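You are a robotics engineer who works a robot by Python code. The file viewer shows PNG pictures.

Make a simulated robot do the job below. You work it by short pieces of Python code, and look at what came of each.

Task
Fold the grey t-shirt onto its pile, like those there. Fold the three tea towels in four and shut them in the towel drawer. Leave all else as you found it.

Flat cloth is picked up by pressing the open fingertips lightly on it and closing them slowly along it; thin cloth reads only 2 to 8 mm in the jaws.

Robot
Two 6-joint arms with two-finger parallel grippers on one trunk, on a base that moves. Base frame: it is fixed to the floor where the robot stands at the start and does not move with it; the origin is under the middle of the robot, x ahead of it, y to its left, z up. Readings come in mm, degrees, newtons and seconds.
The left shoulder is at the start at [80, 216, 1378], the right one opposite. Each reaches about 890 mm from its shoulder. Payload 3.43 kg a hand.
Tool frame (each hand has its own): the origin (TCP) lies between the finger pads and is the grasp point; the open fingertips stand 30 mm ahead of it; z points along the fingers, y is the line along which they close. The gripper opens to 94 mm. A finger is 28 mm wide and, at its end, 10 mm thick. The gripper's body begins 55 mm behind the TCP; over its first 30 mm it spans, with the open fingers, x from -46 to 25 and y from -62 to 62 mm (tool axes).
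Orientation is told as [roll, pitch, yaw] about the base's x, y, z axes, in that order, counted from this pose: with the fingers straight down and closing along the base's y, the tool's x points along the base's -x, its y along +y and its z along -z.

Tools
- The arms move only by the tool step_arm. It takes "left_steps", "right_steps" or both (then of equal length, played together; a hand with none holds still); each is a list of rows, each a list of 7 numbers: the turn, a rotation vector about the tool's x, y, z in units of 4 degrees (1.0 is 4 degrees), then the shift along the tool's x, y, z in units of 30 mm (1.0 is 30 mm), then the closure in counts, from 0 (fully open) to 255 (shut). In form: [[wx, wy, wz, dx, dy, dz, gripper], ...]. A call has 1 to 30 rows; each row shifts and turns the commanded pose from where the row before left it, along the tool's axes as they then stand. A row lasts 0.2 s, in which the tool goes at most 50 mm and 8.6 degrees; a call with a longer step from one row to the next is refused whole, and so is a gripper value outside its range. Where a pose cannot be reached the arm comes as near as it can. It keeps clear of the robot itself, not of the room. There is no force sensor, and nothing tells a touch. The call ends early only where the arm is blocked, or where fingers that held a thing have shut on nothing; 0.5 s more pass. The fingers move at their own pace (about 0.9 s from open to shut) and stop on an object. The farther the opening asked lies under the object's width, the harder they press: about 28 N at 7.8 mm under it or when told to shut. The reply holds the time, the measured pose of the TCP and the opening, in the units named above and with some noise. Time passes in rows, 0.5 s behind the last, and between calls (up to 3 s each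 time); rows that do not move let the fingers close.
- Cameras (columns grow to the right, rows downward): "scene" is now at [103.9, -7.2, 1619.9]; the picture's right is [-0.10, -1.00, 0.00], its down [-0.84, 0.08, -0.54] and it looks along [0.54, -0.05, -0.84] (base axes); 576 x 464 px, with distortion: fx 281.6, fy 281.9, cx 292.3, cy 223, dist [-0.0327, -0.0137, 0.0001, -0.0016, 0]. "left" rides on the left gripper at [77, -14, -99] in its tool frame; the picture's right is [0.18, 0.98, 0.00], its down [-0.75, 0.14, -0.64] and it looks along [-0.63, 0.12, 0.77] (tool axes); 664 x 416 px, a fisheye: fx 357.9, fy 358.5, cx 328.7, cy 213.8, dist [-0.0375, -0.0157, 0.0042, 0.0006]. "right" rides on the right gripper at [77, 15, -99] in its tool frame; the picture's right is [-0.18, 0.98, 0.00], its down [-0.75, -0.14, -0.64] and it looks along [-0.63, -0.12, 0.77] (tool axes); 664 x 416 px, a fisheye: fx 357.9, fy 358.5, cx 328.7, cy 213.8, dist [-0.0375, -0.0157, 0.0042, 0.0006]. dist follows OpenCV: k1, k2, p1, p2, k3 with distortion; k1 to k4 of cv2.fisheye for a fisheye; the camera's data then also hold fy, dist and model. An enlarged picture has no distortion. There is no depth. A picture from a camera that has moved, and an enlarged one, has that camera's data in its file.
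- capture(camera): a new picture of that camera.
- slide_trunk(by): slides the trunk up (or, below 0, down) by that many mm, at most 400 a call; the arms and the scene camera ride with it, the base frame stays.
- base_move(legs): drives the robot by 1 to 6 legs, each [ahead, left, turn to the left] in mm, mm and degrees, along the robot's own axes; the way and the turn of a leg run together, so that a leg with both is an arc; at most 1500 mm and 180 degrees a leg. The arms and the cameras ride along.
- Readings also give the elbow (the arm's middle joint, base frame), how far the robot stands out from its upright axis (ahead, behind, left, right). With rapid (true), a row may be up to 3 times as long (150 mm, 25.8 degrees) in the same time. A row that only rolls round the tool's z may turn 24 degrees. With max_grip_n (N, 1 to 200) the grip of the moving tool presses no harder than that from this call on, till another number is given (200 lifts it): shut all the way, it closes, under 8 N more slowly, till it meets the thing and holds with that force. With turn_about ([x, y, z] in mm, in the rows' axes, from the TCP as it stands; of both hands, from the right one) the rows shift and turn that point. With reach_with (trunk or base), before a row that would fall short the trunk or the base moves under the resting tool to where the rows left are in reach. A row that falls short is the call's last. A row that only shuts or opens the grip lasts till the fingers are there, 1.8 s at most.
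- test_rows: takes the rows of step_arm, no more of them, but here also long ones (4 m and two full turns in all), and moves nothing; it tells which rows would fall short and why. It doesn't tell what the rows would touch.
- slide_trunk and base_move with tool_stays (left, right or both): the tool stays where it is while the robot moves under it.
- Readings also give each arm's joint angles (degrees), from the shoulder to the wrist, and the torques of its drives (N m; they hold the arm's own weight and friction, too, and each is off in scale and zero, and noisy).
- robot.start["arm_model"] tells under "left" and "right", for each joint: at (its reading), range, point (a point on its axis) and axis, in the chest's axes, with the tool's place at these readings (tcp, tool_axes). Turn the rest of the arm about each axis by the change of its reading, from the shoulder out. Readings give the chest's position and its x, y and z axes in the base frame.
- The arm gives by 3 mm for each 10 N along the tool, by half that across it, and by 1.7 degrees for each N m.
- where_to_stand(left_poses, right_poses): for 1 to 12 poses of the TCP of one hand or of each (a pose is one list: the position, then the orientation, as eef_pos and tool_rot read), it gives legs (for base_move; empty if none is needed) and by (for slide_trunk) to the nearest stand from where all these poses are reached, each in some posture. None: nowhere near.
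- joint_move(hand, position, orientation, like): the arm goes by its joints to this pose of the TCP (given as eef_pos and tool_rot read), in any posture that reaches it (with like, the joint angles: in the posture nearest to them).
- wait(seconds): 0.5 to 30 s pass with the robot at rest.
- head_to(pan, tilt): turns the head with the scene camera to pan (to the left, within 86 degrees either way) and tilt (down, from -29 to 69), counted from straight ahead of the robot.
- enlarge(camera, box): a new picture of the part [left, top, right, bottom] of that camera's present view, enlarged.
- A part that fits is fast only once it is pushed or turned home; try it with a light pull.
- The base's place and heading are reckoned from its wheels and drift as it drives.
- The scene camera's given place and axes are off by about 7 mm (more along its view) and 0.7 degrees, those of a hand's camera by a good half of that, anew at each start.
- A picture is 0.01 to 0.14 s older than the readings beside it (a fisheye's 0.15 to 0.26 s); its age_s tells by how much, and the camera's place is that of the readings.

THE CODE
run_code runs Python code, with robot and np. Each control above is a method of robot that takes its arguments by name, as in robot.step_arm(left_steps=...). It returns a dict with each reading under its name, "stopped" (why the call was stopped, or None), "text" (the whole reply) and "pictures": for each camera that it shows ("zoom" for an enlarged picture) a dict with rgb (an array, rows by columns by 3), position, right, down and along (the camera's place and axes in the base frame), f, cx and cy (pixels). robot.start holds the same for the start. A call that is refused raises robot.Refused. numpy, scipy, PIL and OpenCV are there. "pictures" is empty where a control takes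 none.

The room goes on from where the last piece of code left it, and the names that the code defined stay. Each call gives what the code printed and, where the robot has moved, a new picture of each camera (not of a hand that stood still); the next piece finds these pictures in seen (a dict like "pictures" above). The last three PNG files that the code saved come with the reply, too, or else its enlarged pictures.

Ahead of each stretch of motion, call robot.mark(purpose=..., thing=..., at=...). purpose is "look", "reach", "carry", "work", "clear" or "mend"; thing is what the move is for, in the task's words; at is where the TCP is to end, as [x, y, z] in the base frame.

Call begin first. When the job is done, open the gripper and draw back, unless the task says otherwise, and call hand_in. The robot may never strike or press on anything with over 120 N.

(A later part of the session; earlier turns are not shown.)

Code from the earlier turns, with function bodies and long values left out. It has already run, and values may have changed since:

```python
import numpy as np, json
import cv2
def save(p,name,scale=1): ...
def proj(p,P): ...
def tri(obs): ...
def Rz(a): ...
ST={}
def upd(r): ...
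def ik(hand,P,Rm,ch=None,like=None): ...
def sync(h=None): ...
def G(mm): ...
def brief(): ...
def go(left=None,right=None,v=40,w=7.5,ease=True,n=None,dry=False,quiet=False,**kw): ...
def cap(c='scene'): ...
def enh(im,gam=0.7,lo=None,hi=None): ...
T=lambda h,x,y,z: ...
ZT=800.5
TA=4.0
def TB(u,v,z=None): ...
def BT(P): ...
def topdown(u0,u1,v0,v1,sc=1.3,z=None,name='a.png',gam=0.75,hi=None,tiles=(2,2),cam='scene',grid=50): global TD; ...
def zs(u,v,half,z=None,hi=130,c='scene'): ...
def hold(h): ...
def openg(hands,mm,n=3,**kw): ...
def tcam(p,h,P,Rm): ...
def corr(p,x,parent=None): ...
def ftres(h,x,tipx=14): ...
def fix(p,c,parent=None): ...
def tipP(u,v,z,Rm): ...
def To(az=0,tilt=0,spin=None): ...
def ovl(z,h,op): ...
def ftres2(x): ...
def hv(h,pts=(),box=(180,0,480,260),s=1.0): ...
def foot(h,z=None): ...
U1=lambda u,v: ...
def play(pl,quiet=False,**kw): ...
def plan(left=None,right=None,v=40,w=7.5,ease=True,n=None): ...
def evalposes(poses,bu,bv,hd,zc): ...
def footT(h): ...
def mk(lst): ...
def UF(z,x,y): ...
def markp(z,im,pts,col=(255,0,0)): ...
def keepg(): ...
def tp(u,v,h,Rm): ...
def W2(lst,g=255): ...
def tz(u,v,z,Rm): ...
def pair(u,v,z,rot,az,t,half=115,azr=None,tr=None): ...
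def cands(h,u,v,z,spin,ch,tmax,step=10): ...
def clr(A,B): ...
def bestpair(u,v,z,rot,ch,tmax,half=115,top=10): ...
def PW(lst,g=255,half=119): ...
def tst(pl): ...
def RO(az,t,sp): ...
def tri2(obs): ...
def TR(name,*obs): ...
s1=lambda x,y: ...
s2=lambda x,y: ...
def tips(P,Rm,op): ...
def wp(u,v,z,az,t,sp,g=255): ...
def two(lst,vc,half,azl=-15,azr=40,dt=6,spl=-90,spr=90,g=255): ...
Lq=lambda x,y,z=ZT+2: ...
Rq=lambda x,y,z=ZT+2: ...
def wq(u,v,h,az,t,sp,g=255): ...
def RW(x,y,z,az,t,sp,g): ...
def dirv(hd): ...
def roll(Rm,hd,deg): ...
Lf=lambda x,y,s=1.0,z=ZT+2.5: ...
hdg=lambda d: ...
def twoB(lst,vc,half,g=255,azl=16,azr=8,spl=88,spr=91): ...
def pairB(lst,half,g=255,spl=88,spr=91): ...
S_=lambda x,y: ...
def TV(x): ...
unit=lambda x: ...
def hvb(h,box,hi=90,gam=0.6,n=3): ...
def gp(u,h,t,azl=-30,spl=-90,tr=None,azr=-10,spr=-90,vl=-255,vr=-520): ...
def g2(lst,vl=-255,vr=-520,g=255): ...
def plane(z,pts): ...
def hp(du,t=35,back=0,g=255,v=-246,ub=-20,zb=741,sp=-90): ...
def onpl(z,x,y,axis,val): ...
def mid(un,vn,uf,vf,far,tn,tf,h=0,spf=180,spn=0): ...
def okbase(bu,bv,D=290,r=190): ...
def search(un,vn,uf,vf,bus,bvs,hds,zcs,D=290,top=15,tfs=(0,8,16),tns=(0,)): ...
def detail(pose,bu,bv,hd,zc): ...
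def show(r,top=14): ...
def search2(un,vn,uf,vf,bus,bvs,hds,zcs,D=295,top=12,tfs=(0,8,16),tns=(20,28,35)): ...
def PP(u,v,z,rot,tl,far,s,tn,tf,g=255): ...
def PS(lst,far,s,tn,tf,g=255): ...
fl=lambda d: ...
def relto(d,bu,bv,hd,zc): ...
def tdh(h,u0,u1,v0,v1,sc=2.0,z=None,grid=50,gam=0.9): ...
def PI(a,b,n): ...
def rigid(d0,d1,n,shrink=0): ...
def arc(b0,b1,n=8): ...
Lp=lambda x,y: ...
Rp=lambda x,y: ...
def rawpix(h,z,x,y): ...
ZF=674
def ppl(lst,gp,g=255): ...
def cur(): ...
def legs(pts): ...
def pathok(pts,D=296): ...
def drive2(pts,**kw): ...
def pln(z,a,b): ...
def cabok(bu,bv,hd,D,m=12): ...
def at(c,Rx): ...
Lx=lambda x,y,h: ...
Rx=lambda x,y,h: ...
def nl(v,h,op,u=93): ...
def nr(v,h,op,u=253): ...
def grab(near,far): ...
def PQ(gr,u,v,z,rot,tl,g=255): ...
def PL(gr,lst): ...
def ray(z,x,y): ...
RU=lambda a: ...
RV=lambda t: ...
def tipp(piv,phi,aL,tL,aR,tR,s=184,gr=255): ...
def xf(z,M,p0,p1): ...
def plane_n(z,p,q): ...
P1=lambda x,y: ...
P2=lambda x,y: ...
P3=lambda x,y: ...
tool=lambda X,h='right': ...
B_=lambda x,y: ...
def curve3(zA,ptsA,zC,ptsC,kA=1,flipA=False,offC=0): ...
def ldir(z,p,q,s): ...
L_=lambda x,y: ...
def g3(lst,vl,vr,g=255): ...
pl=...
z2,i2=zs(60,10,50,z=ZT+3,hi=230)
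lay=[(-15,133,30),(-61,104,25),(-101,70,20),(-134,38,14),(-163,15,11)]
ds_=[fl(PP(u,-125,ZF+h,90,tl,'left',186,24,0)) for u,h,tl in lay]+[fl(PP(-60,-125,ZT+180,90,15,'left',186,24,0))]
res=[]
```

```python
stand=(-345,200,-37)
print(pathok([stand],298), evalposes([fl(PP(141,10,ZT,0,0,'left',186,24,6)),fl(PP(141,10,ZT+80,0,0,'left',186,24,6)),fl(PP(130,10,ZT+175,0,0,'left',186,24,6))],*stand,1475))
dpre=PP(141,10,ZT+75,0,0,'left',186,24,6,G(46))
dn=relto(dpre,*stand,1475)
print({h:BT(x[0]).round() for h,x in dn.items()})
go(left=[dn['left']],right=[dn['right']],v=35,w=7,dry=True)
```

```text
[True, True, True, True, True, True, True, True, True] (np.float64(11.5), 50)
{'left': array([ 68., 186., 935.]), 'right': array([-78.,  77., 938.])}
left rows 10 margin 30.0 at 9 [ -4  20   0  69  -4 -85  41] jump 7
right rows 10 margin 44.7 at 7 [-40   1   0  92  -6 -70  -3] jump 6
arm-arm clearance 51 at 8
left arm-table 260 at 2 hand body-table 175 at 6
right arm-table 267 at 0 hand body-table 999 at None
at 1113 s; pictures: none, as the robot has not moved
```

```python
robot.mark(purpose='reach',thing='red tea towel midline',at=list(map(float,dpre['right'][0])))
go(left=[dn['left']],right=[dn['right']],v=35,w=7,quiet=True)
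upd(robot.slide_trunk(by=-30)); sync()
drive2([stand]); brief()
print(BT(T('left',0,0,30)).round(),BT(T('right',0,0,30)).round())
a=tdh('left',100,330,-160,180,2.0); b=tdh('right',-30,200,-160,180,2.0)
save(np.vstack([a,b]),'a.png',1.2)
```

```text
base [-349.4  198.3  -37.5] chest [-347.  197. 1475.] None
left [880.9, 260.8, 904.8] [0.0, -6.0, 3.5] open 45.9 err [0. 0. 0.] tq [0.76, 14.81, 0.08, 8.06, 0.09, -0.08, 0.09]
right [699.5, 249.8, 907.7] [0.1, -24.1, 3.4] open 44.8 err [0. 0. 0.] tq [1.02, 8.24, -0.55, 4.61, -0.08, 0.3, 0.02]
t 1119.3 base [292.6, 416.4, -33.5] chest z 1475.2 stopped None
[230.   2. 875.] [ 57.   4. 880.]
at 1119 s; pictures: scene, right, left, a.png
```

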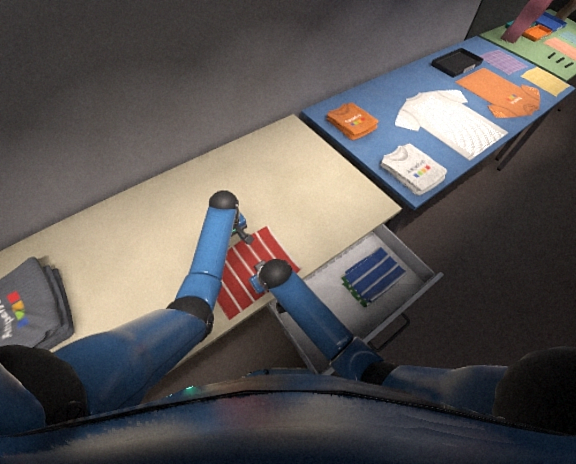

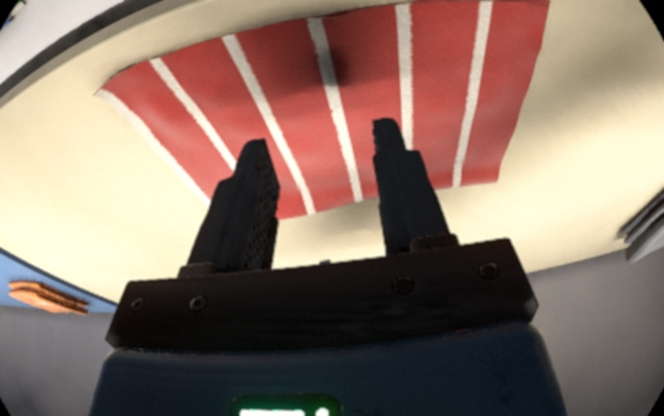

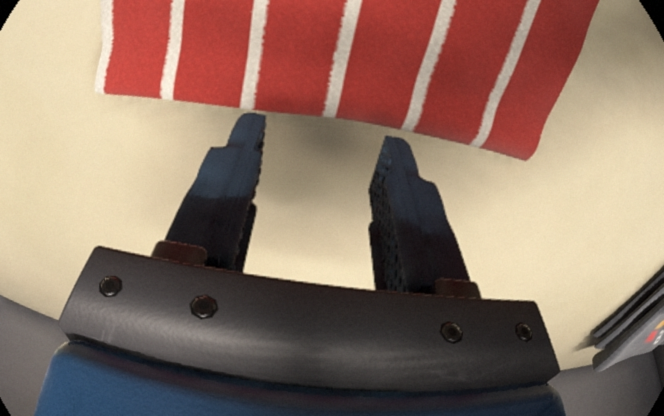

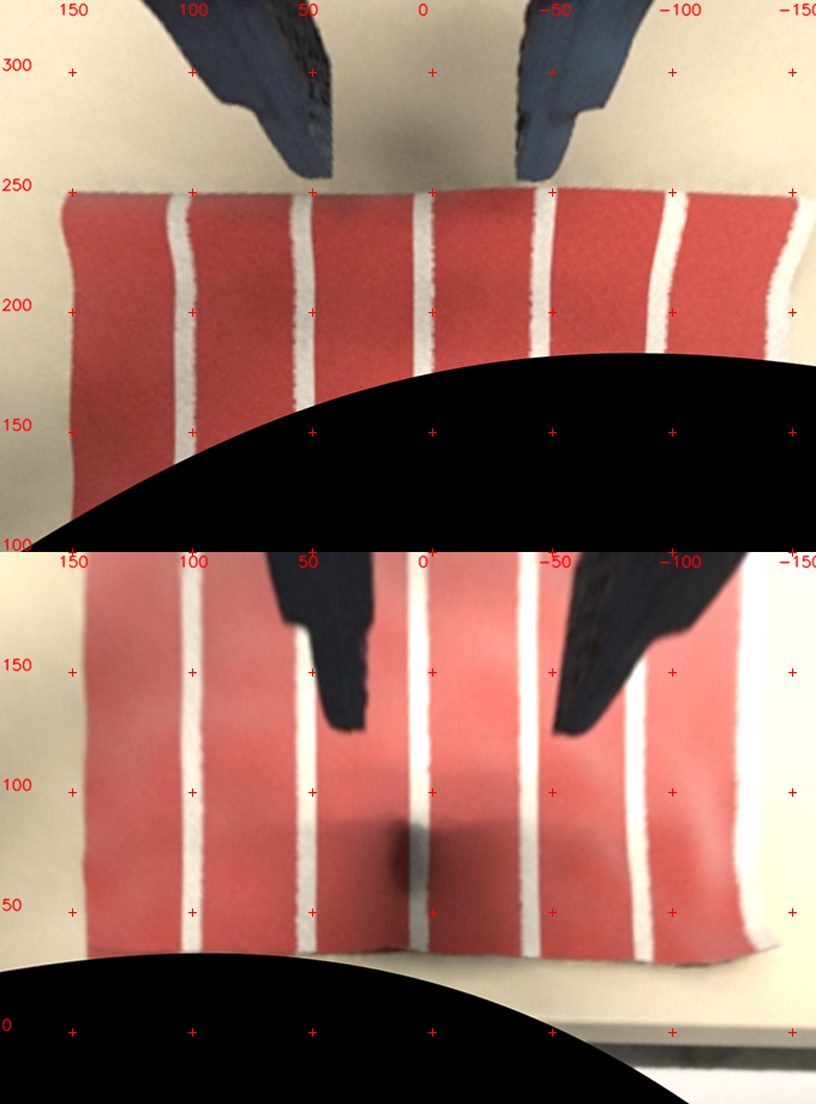

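```python
uc,vc,s_=139.5,3.5,179
d=PP(uc,vc,ZT+16,0,0,'left',s_,24,0,G(62))
robot.mark(purpose='reach',thing='red tea towel midline',at=list(map(float,d['right'][0])))
go(left=[d['left']],right=[d['right']],v=18)
zl,il=hvb('left',(190,20,470,230),hi=200,gam=0.8)
zr,ir=hvb('right',(190,20,470,230),hi=200,gam=0.8)
im=np.hstack([il,ir]).copy()
for h,z,off,us in(('left',zl,0,(215,229,243)),('right',zr,664,(34,50,64))):
    for u in us:
        for v in (vc-31,vc,vc+31):
            x,y=UF(z,*proj(z,TB(u,v,ZT+4))[0]); cv2.drawMarker(im,(int(x)+off,int(y)),(0,255,0),cv2.MARKER_CROSS,8,1)
    for q in[(14,31,30),(14,-31,30)]:
        x,y=UF(z,*proj(z,T(h,*q))[0]); cv2.drawMarker(im,(int(x)+off,int(y)),(255,255,0),cv2.MARKER_CROSS,8,1)
save(im,'a.png')
```

```text
left rows 5 margin 16.2 at 4 [ -2  27   0  48   0 -75  40] jump 6
right rows 5 margin 47.4 at 0 [-42   4   0  88  -2 -68   5] jump 4
arm-arm clearance 52 at 0
left arm-table 196 at 4 hand body-table 101 at 4
right arm-table 184 at 4 hand body-table 89 at 4
left [882.0, 261.9, 847.2] [0.1, -0.2, 4.0] open 60.8 err [-1.2 -0.6  0.7] tq [0.78, 16.17, 0.09, 7.81, 0.07, -0.16, 0.08]
right [703.8, 249.4, 849.7] [0.1, -24.0, 3.9] open 63.0 err [-1.4 -0.6  0.1] tq [0.58, 8.33, -0.23, 4.93, -0.11, 0.45, 0.08]
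t 1121.6 base [292.5, 416.3, -33.5] chest z 1475.2 stopped None
at 1122 s; pictures: scene, right, left, a.png
```

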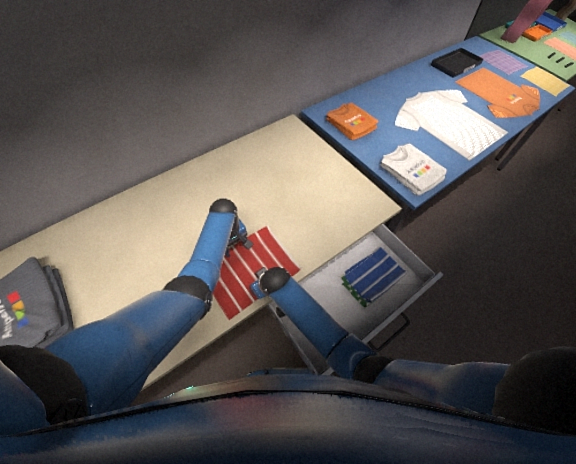

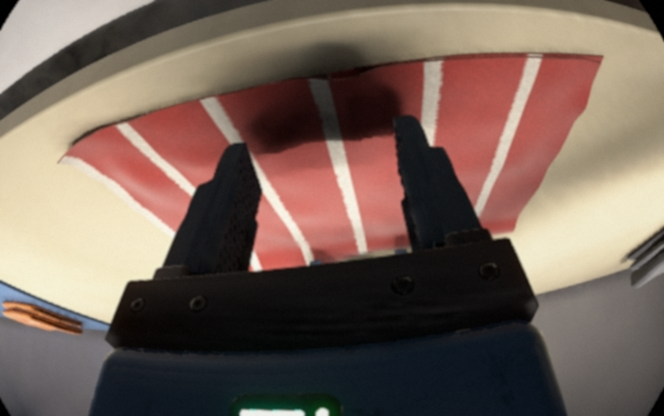

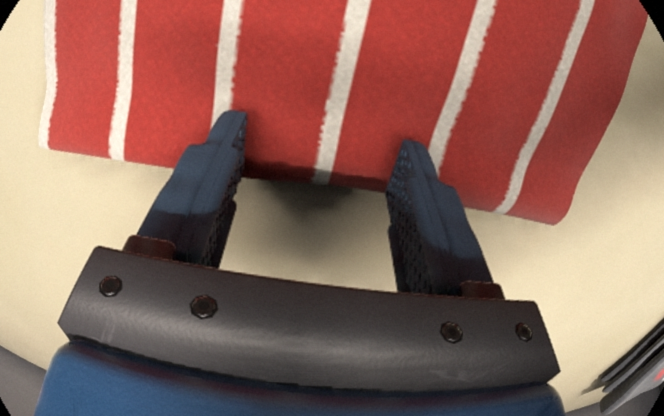

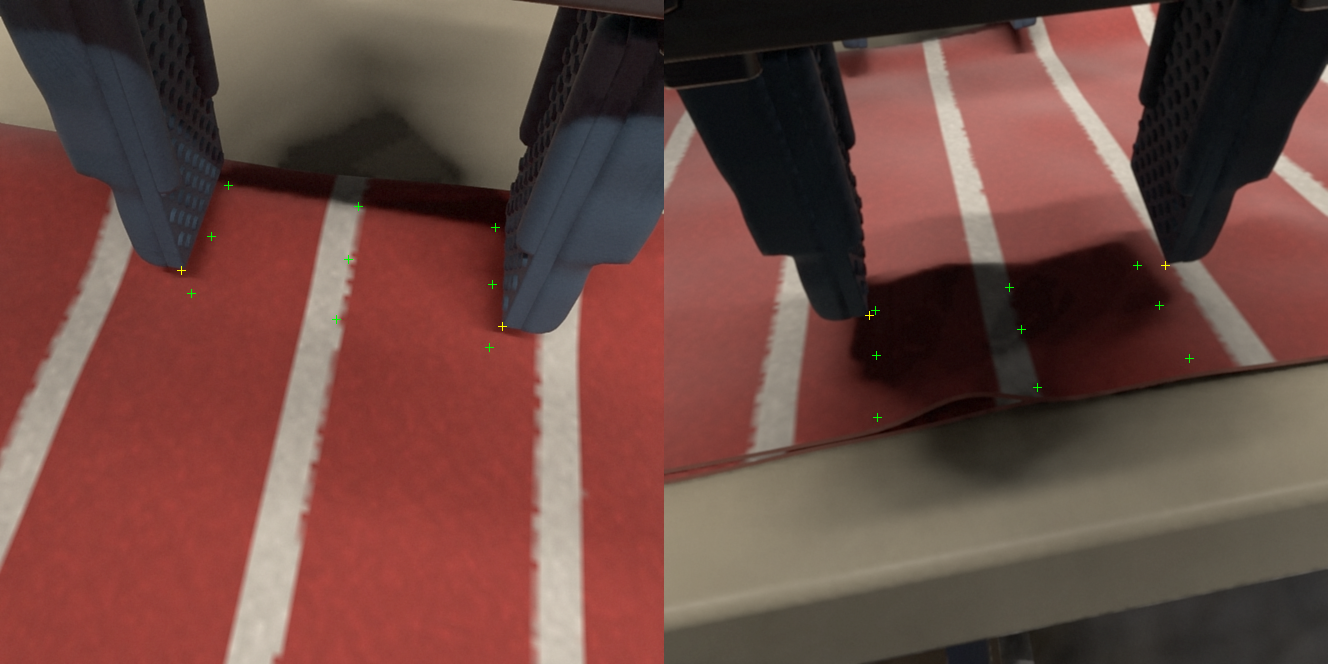

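```python
uc,vc,s_=139.5,3.5,183
dL=PP(uc,vc,ZT-1.6,0,0,'left',s_,24,0,G(62))['left']; dR=PP(uc,vc,ZT-2.2,0,0,'left',s_,24,0,G(62))['right']
robot.mark(purpose='reach',thing='red tea towel midline',at=list(map(float,dR[0])))
go(left=[dL],right=[dR],n=4,quiet=True)
pl={h:[(x[0],x[1],G(o)) for o in (57,52,47,42,37,32,28)] for h,x in(('left',dL),('right',dR))}
play(pl,quiet=True); print(ST['left_opening'],ST['right_opening'],ST['left_eef_pos'],ST['right_eef_pos'],dL[0][2],dR[0][2])
zl,il=hvb('left',(190,20,470,230),hi=200,gam=0.7)
zr,ir=hvb('right',(190,20,470,230),hi=200,gam=0.7)
save(np.hstack([il,ir]),'a.png')
```

```text
27.2 27.2 [884.5, 261.6, 832.2] [701.5, 249.5, 835.6] 828.9 831.4006767323392
at 1126 s; pictures: scene, right, left, a.png
```

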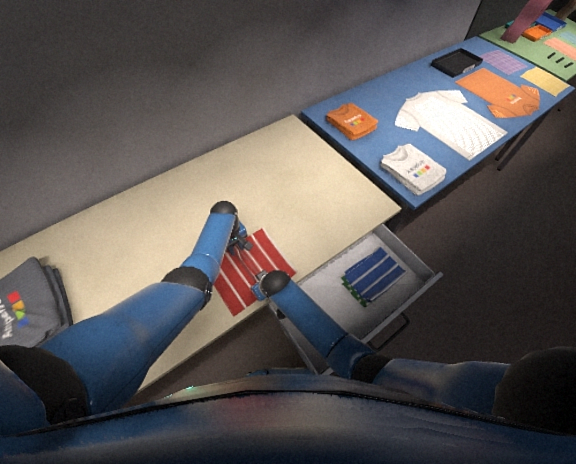

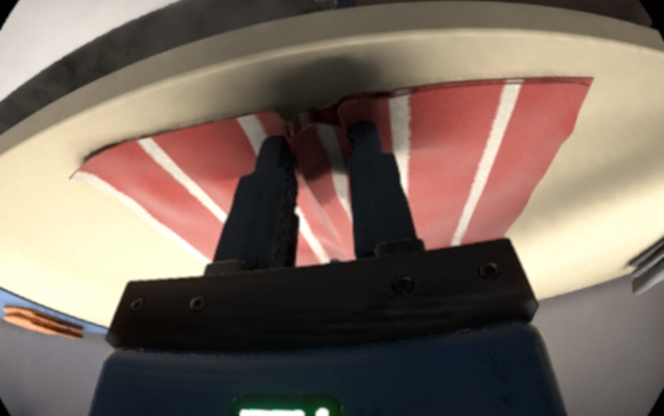

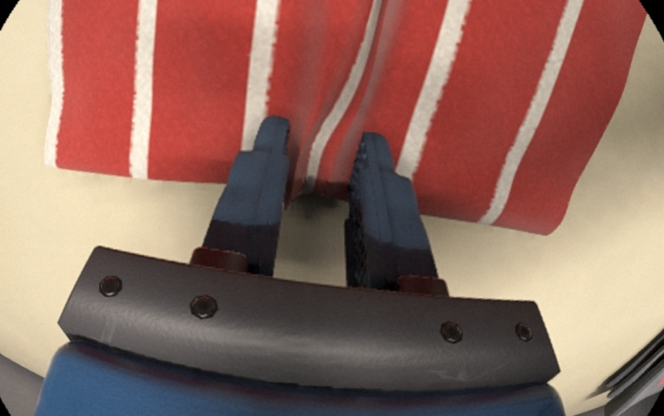

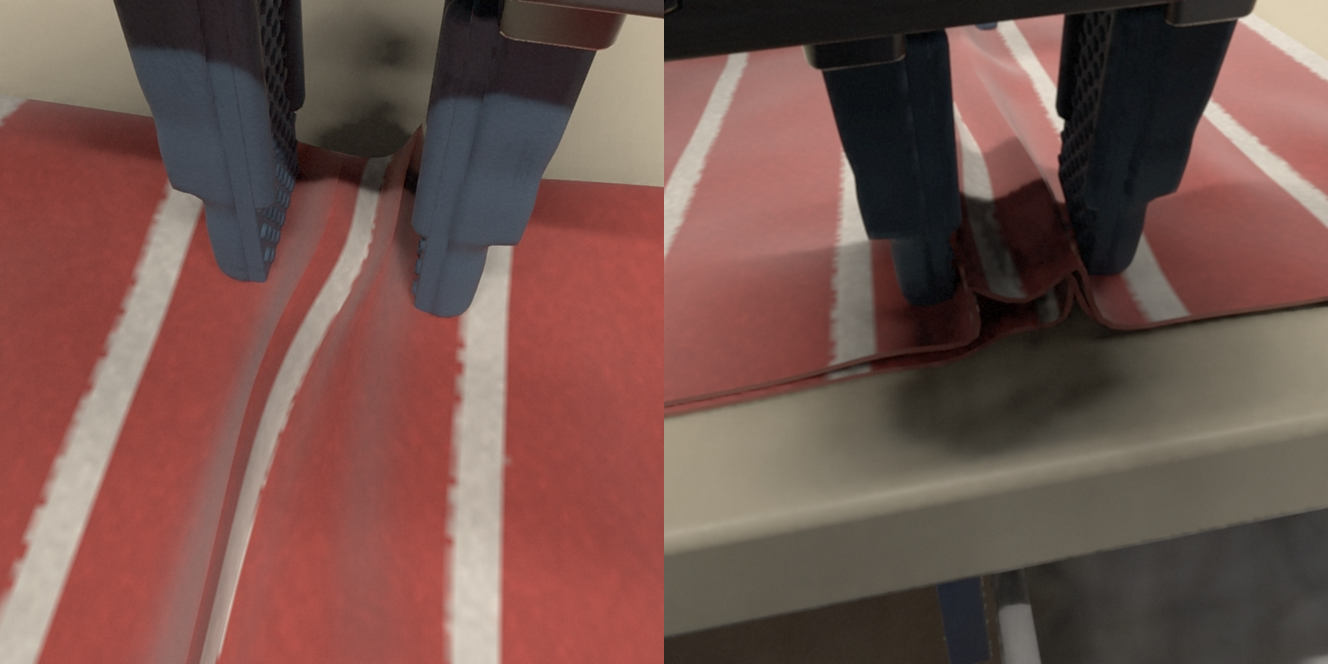

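```python
pl={h:[(x[0],x[1],G(o)) for o in (23,19,15,11,6)]+[(x[0],x[1],255)]*2 for h,x in(('left',dL),('right',dR))}
play(pl,quiet=True); print(ST['left_opening'],ST['right_opening'],ST['left_eef_pos'],ST['right_eef_pos'])
zl,il=hvb('left',(220,20,430,200),hi=160,gam=0.6)
zr,ir=hvb('right',(220,40,430,200),hi=120,gam=0.55,n=5)
save(np.hstack([il,ir]),'a.png')
```

```text
8.1 6.7 [884.3, 261.6, 832.2] [701.6, 249.4, 835.6]
at 1134 s; pictures: scene, right, left, a.png
```

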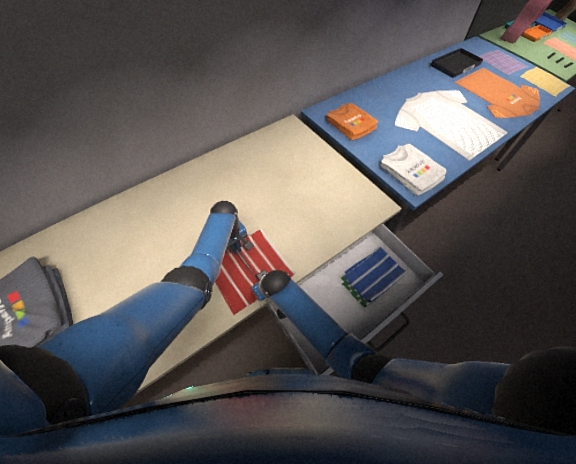

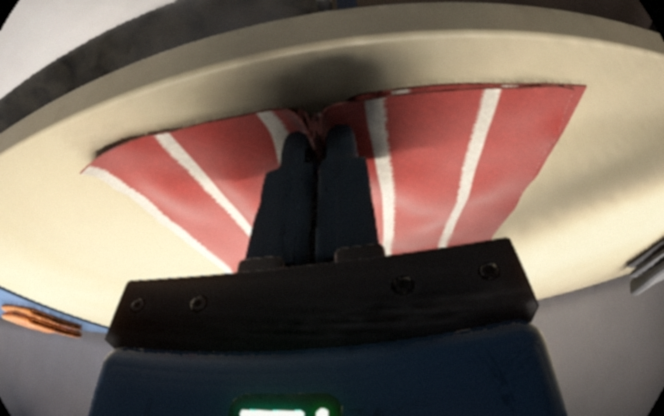

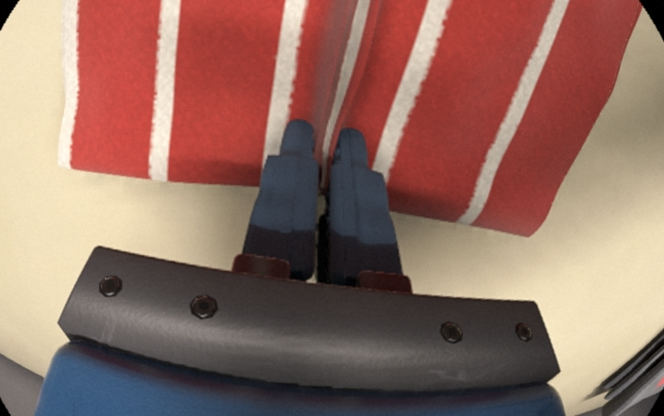

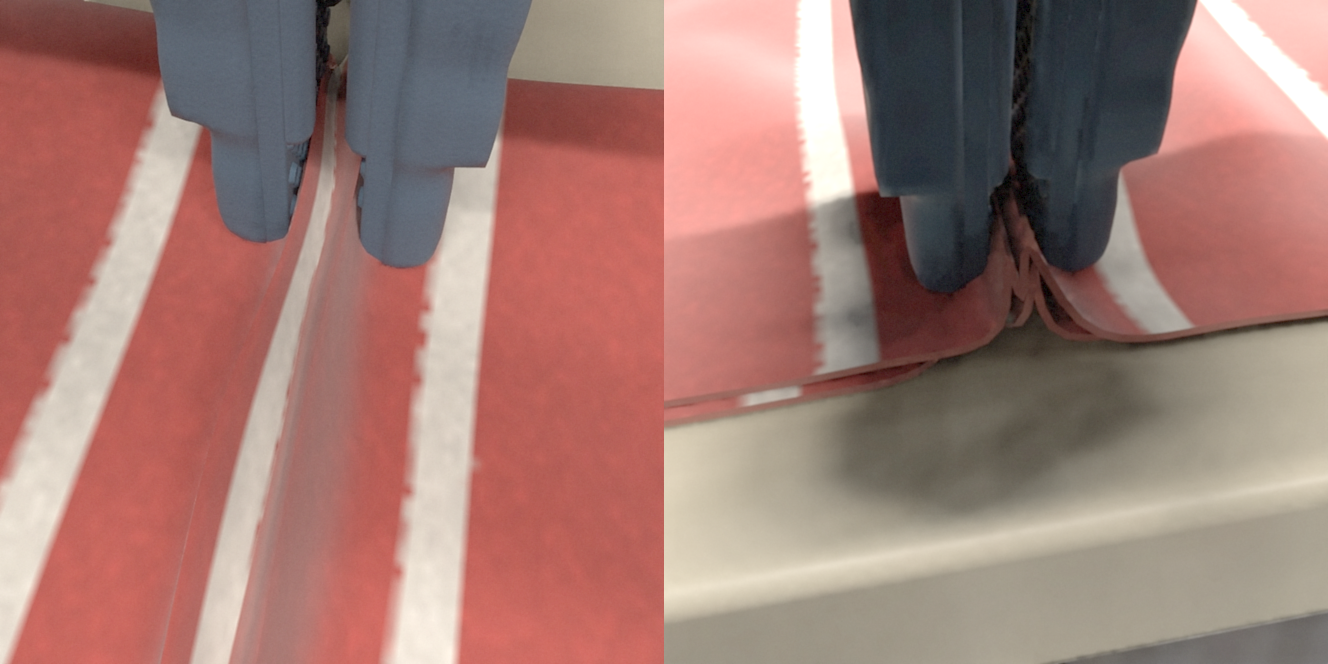

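```python
gr=grab('right','left')
robot.mark(purpose='work',thing='red tea towel, second fold',at=list(map(float,PQ(gr,uc,vc,ZT+170,0,0)['right'][0])))
go(**PL(gr,[(uc,vc,ZT+28,0,0)]),v=8,quiet=True); print(ST['left_opening'],ST['right_opening'])
zl,il=hvb('left',(180,0,470,230),hi=160,gam=0.6)
zr,ir=hvb('right',(200,20,450,220),hi=120,gam=0.55,n=5)
save(np.hstack([il,ir]),'a.png')
```

```text
8.1 6.7
at 1135 s; pictures: scene, right, left, a.png
```

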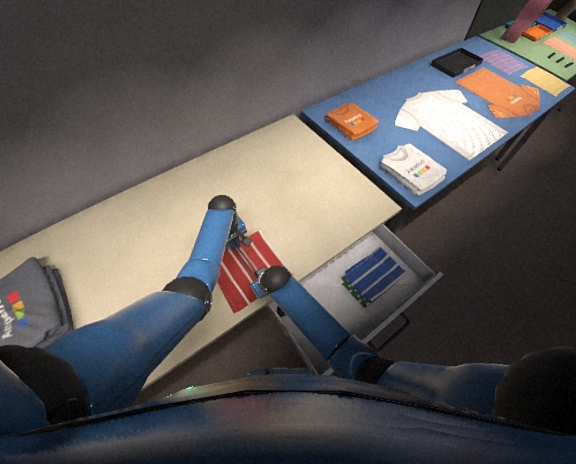

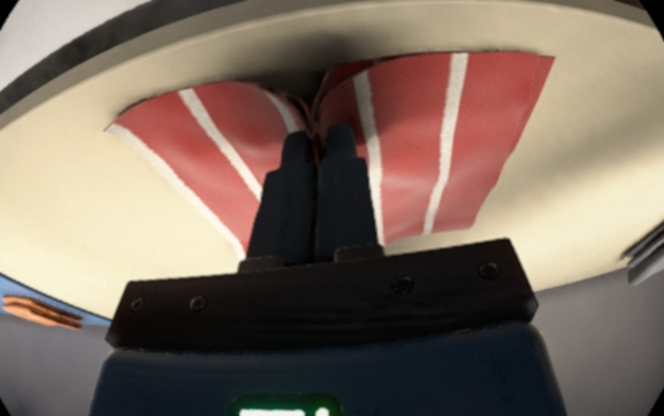

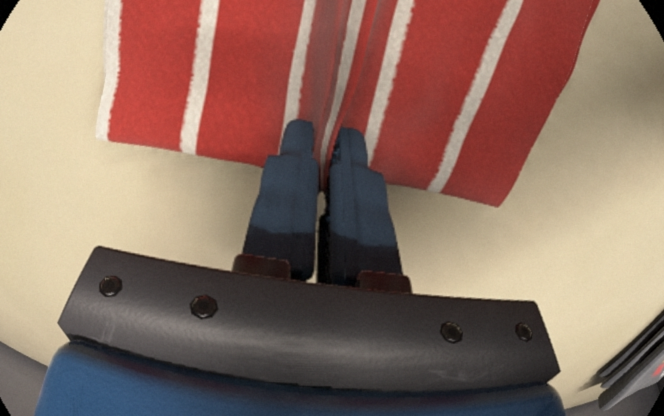

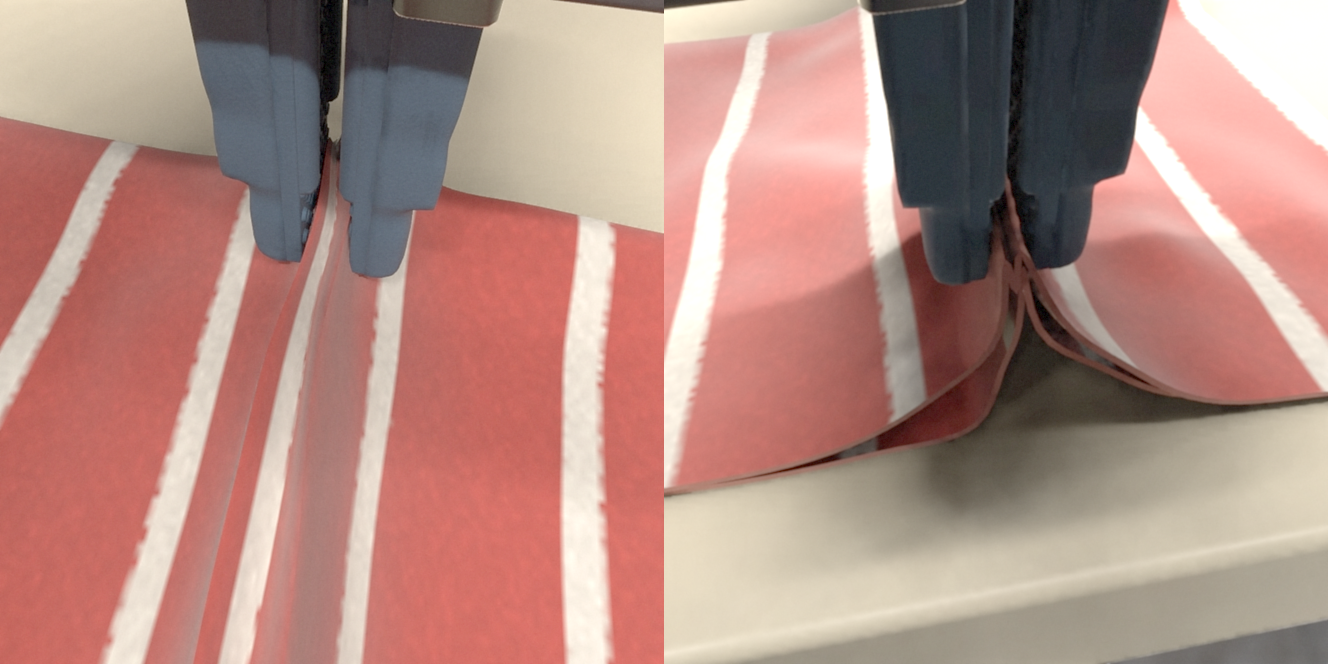

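```python
go(**PL(gr,[(uc,vc,ZT+85,0,0)]),v=12,quiet=True); print(ST['left_opening'],ST['right_opening'])
zl,il=hvb('left',(180,0,470,230),hi=160,gam=0.6)
zr,ir=hvb('right',(200,0,450,220),hi=120,gam=0.55,n=5)
save(np.hstack([il,ir]),'a.png')
```

```text
8.1 6.7
at 1137 s; pictures: scene, right, left, a.png
```

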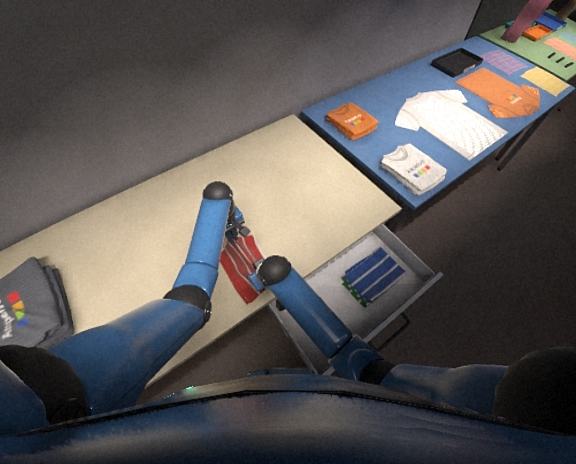

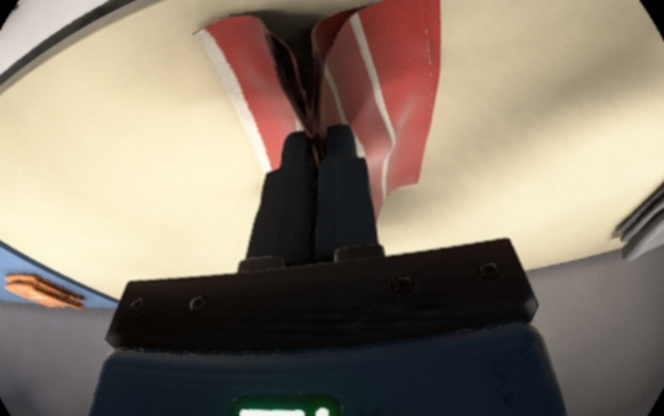

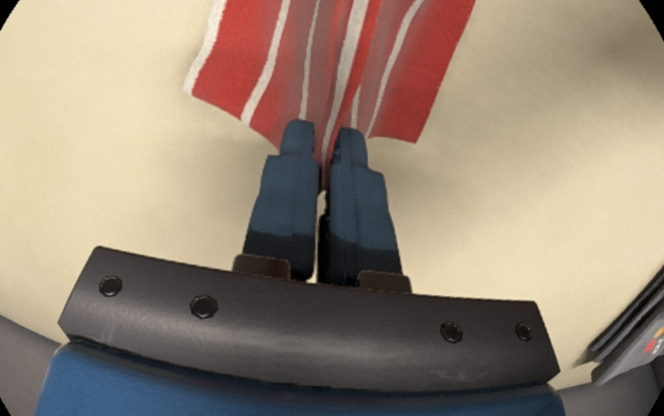

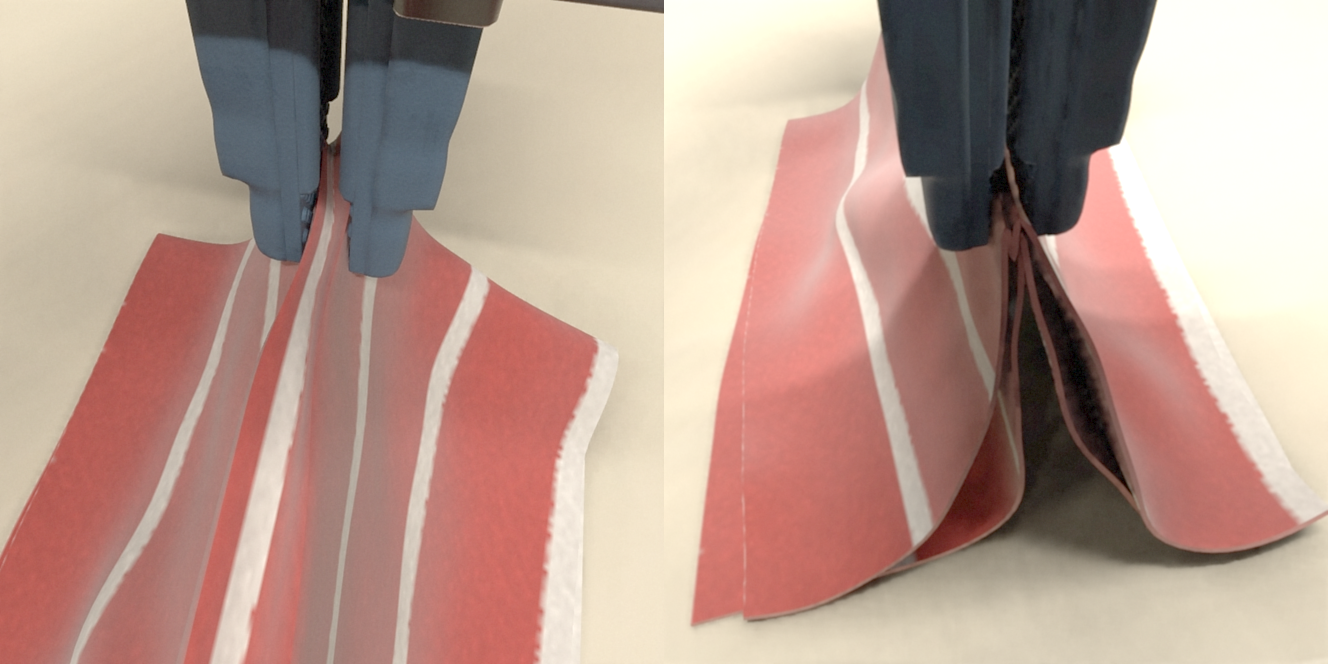

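```python
stand2=(-560,-125,0)
d1=PQ(gr,uc-2,vc-2,ZT+158,0,0)
d2=relto(PQ(gr,-15,-125,ZT+165,90,14),*stand2,1475)
seq=rigid(d1,d2,8)
Ls=[d1['left']]+seq['left']; Rs=[d1['right']]+seq['right']
print(pathok([stand2],298))
go(left=Ls,right=Rs,v=16,w=3.5,dry=True)
pl=plan(left=Ls,right=Rs,v=16,w=3.5)
print([round(np.linalg.norm((a[0]+a[1]@[0,0,25])-(b[0]+b[1]@[0,0,25])),1) for a,b in zip(pl['left'],pl['right'])])
```

```text
[True, True, True, True, True, True, True, True, True]
left rows 22 margin 12.2 at 5 [  -2   23    0   80    0 -103   42] jump 5
right rows 22 margin 24.9 at 21 [ -6  10   0  96  22 -90 -84] jump 6
arm-arm clearance 63 at 4
left arm-table 272 at 0 hand body-table 177 at 0
right arm-table 259 at 0 hand body-table 165 at 0
[np.float64(172.3), np.float64(172.3), np.float64(172.4), np.float64(172.4), np.float64(172.4), np.float64(172.2), np.float64(172.2), np.float64(172.3), np.float64(172.3), np.float64(172.3), np.float64(172.3), np.float64(172.3), np.float64(172.3), np.float64(172.3), np.float64(172.3), np.float64(172.3), np.float64(172.3), np.float64(172.3), np.float64(172.3), np.float64(172.3), np.float64(172.3), np.float64(172.3)]
at 1137 s; pictures: none, as the robot has not moved
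```

```python
robot.mark(purpose='carry',thing='red tea towel',at=list(map(float,PQ(gr,-15,-125,ZT+165,90,14)['right'][0])))
go(left=Ls,right=Rs,v=16,w=3.5,quiet=True); print(ST['left_opening'],ST['right_opening'])
zl,il=hvb('left',(180,0,470,230),hi=160,gam=0.6)
zr,ir=hvb('right',(200,0,450,220),hi=120,gam=0.55,n=5)
save(np.hstack([il,ir]),'a.png')
zB,ib=zs(70,-125,55,z=ZT+100,hi=170); save(ib,'b.png',1.7)
```

```text
7.6 6.4
at 1142 s; pictures: scene, right, left, a.png, b.png
```

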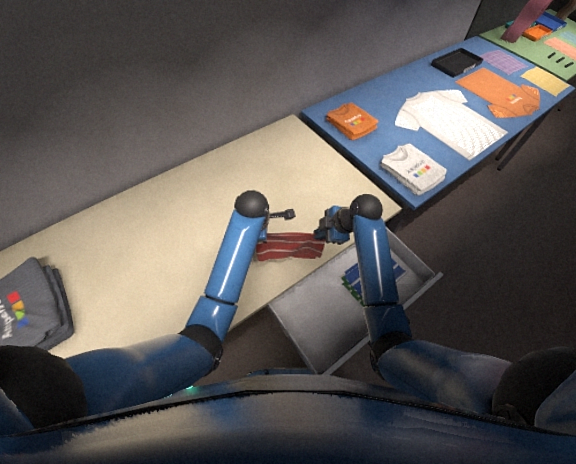

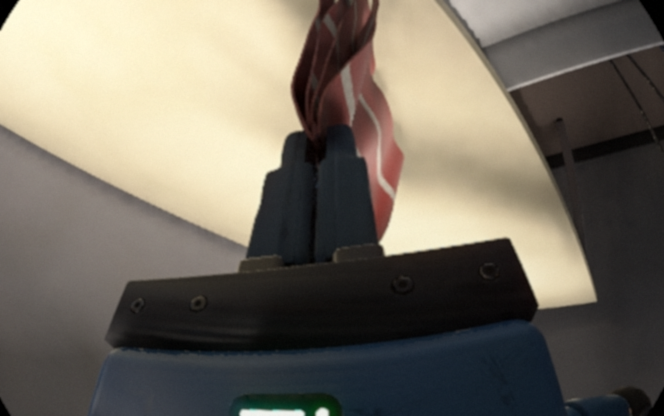

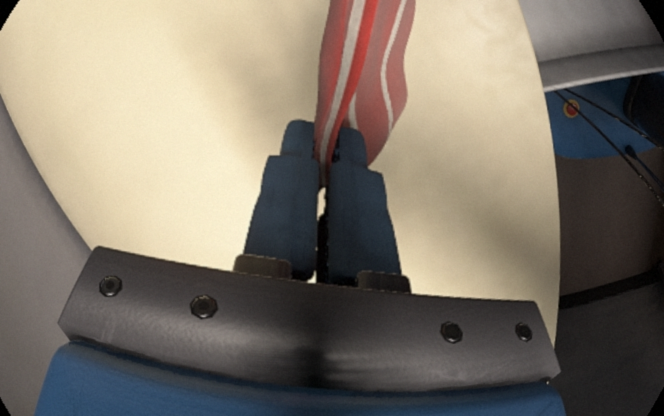

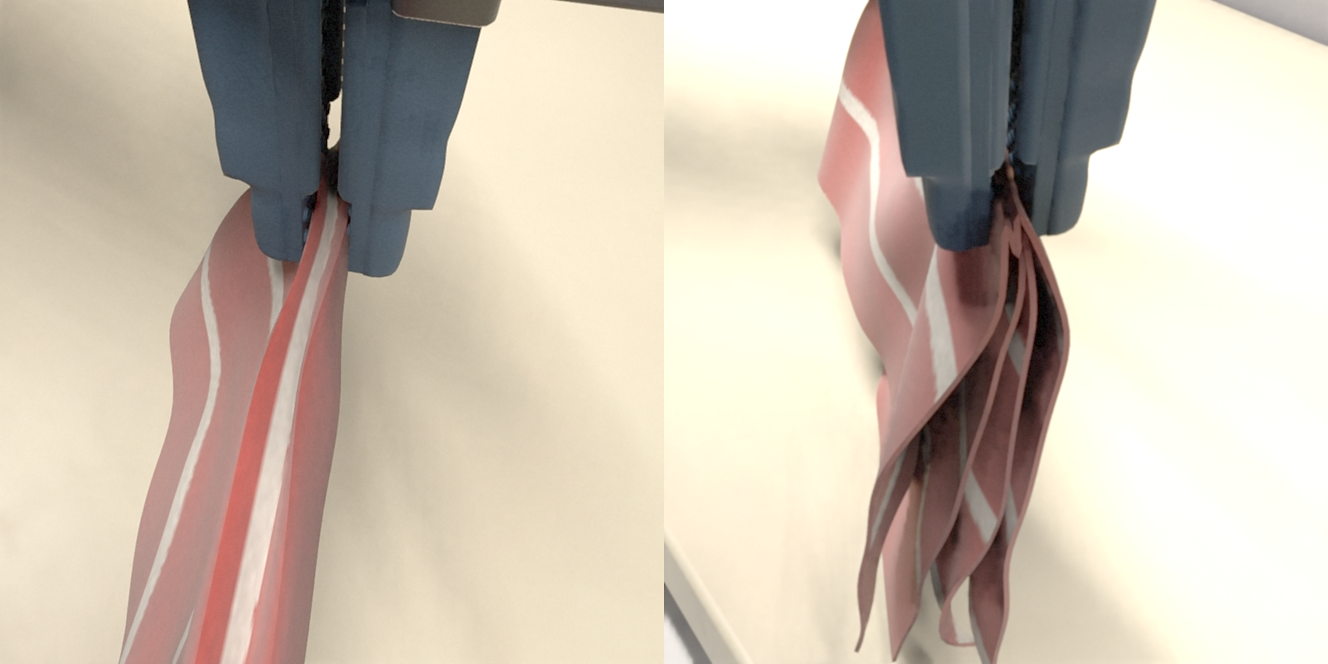

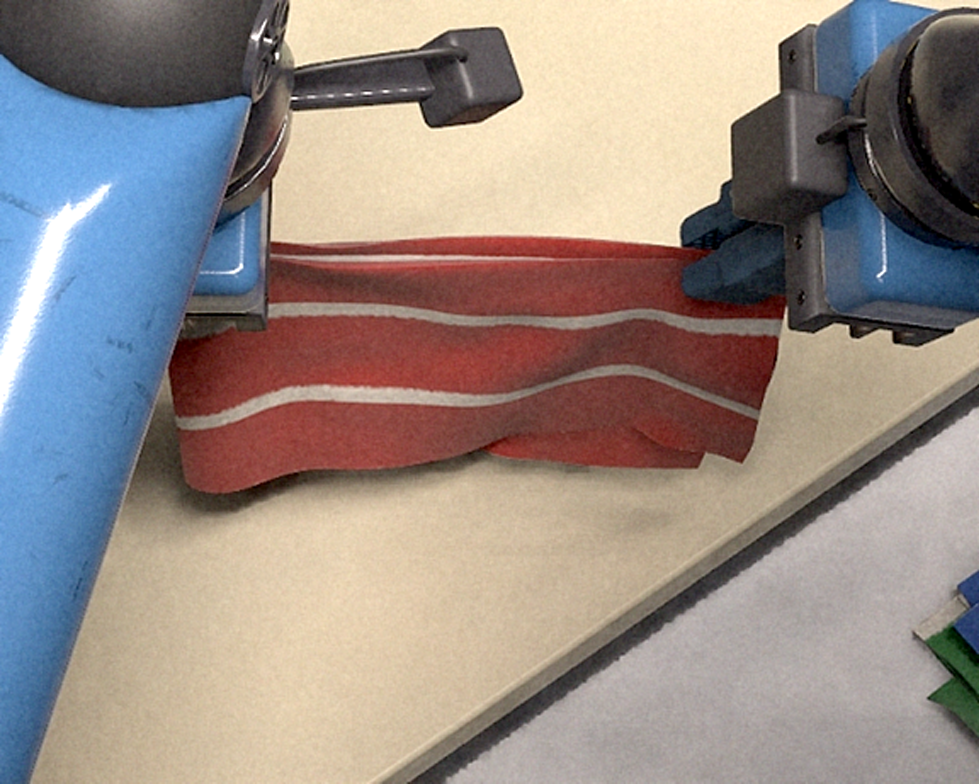

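```python
drive2([stand2]); brief()
print(BT(T('left',0,0,30)).round(),BT(T('right',0,0,30)).round())
zl,il=hvb('left',(200,0,664,330),hi=160,gam=0.6)
zr,ir=hvb('right',(200,0,664,330),hi=140,gam=0.55,n=3)
save(np.hstack([il,ir]),'a.png')
topdown(-350,60,-560,100,sc=1.6,z=ZF,name='b.png')
```

```text
base [-558.1 -128.5   -0.1] chest [-560. -126. 1475.] None
left [634.8, 205.0, 994.9] [-14.0, 0.1, 93.8] open 7.6 err [0. 0. 0.] tq [1.08, 13.13, 0.05, 8.47, -0.05, 0.1, 0.07]
right [645.7, 22.2, 997.9] [-15.1, -23.2, 100.0] open 6.2 err [0. 0. 0.] tq [0.86, 9.36, -0.69, 4.35, 0.15, 0.24, -0.05]
t 1145.2 base [107.2, 75.9, 3.9] chest z 1475.2 stopped None
[-16. -37. 966.] [ -18. -207.  971.]
at 1146 s; pictures: scene, right, left, a.png, b.png
```

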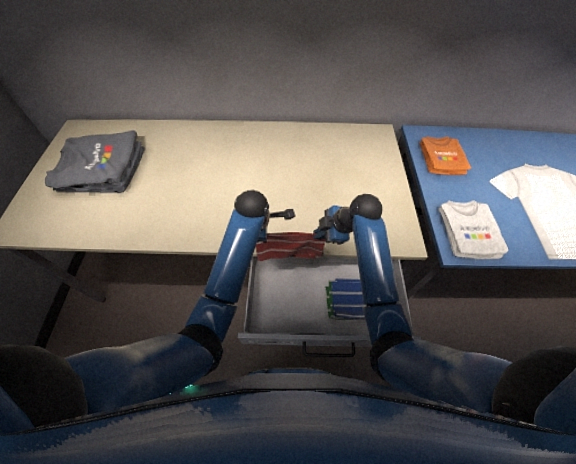

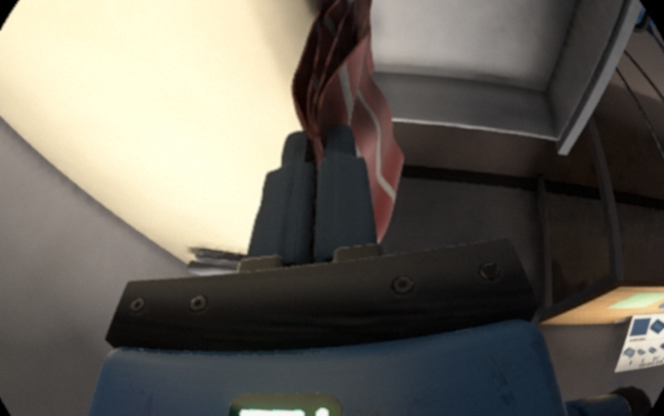

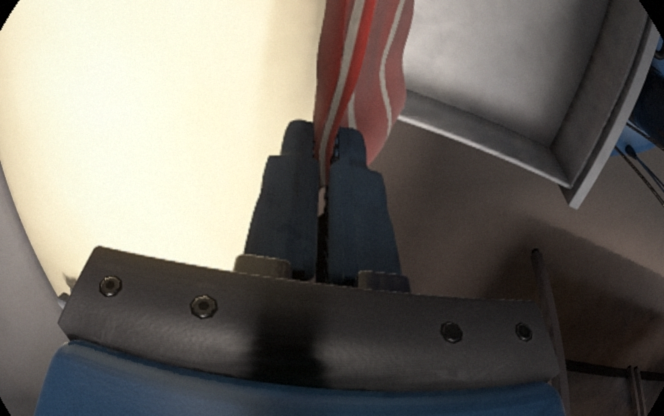

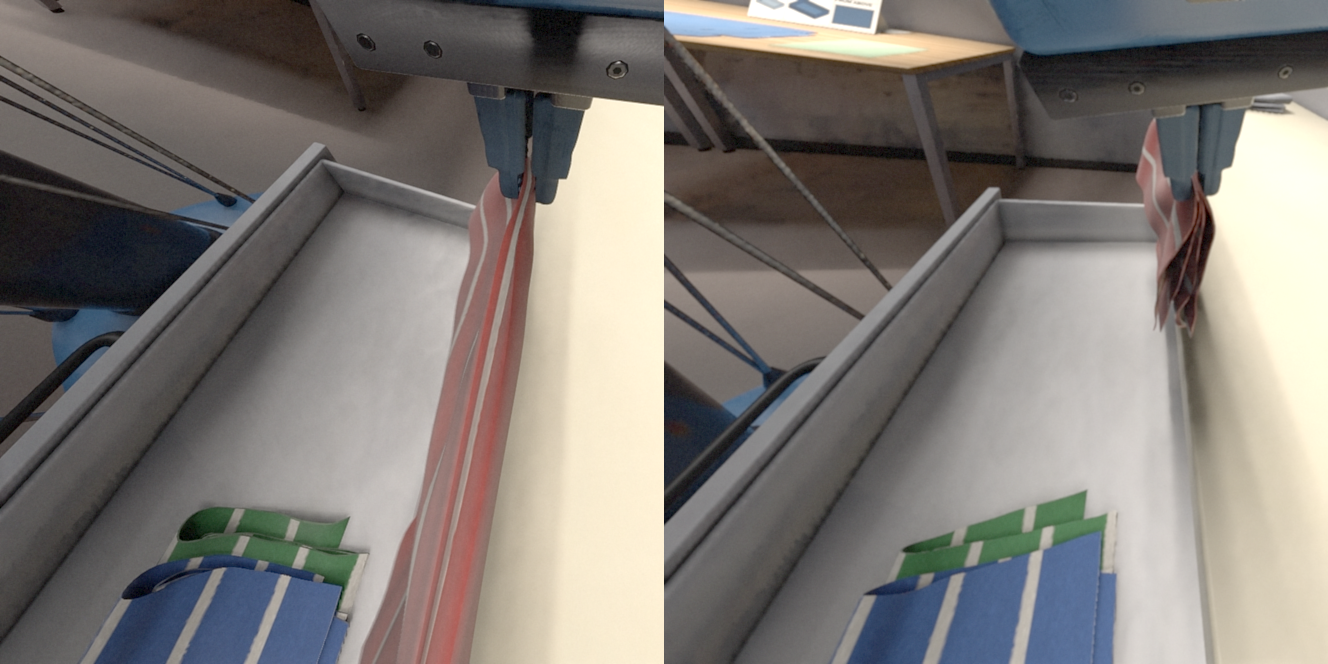

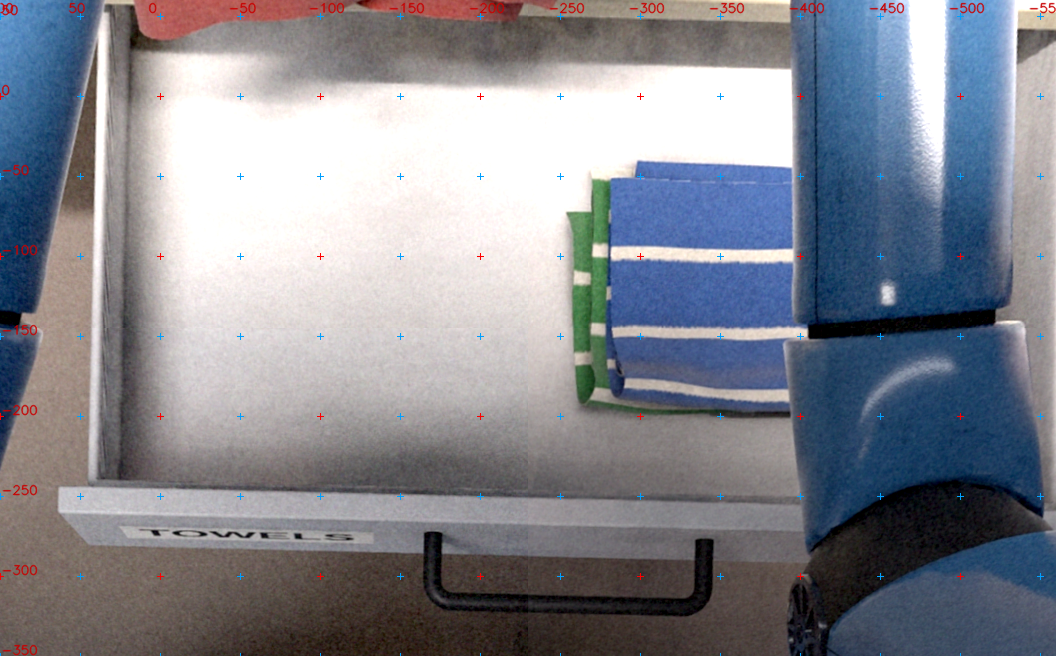

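```python
print('front wall foot L',Lq(343,192,ZF),Lq(200,355,ZF),Lq(60,520,ZF))
print('front wall foot R',Rq(1003,242,ZF),Rq(880,410,ZF),Rq(760,580,ZF))
print('left wall foot',Lq(465,228,ZF),Rq(1150,241,ZF),'top',Lq(325,160,756),Rq(1000,200,756))
print('table edge R',Rq(1186,400,ZT),Rq(1200,600,ZT),Rq(1178,400,ZT-8))
print('green corner',Lq(349,517,ZF+3),Rq(1086,491,ZF+3))
print('bottom corners',BT(tri([Rp(1155,330),(cap('scene'),*proj(cap('scene'),TB(-30,-235,835))[0])])[0]).round())
pl_=cap('left'); 
for u in(-5,5,15):
    q=proj(pl_,np.array([TB(u,v,ZT) for v in(100,200,300)])); print(u,q.round())
save(enh(pl_['rgb'],0.8,0,230),'a.png',2)
```

```text
front wall foot L [-257.   17.  674.] [-278. -182.  674.] [-286. -282.  674.]
front wall foot R [-258.   16.  674.] [-273. -186.  674.] [-277. -266.  674.]
left wall foot [-58.  13. 674.] [ -9.  13. 674.] top [-259.   26.  756.] [-257.   25.  756.]
table edge R [  -1. -253.  800.] [  -6. -324.  800.] [  -6. -250.  792.]
green corner [ -73. -258.  677.] [ -72. -260.  677.]
bottom corners [ -33. -231.  849.]
-5 [[332. 195.]
 [316. 261.]
 [305. 308.]]
5 [[323. 193.]
 [309. 259.]
 [299. 306.]]
15 [[313. 190.]
 [301. 256.]
 [292. 303.]]
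at 1146 s; pictures: a.png
```

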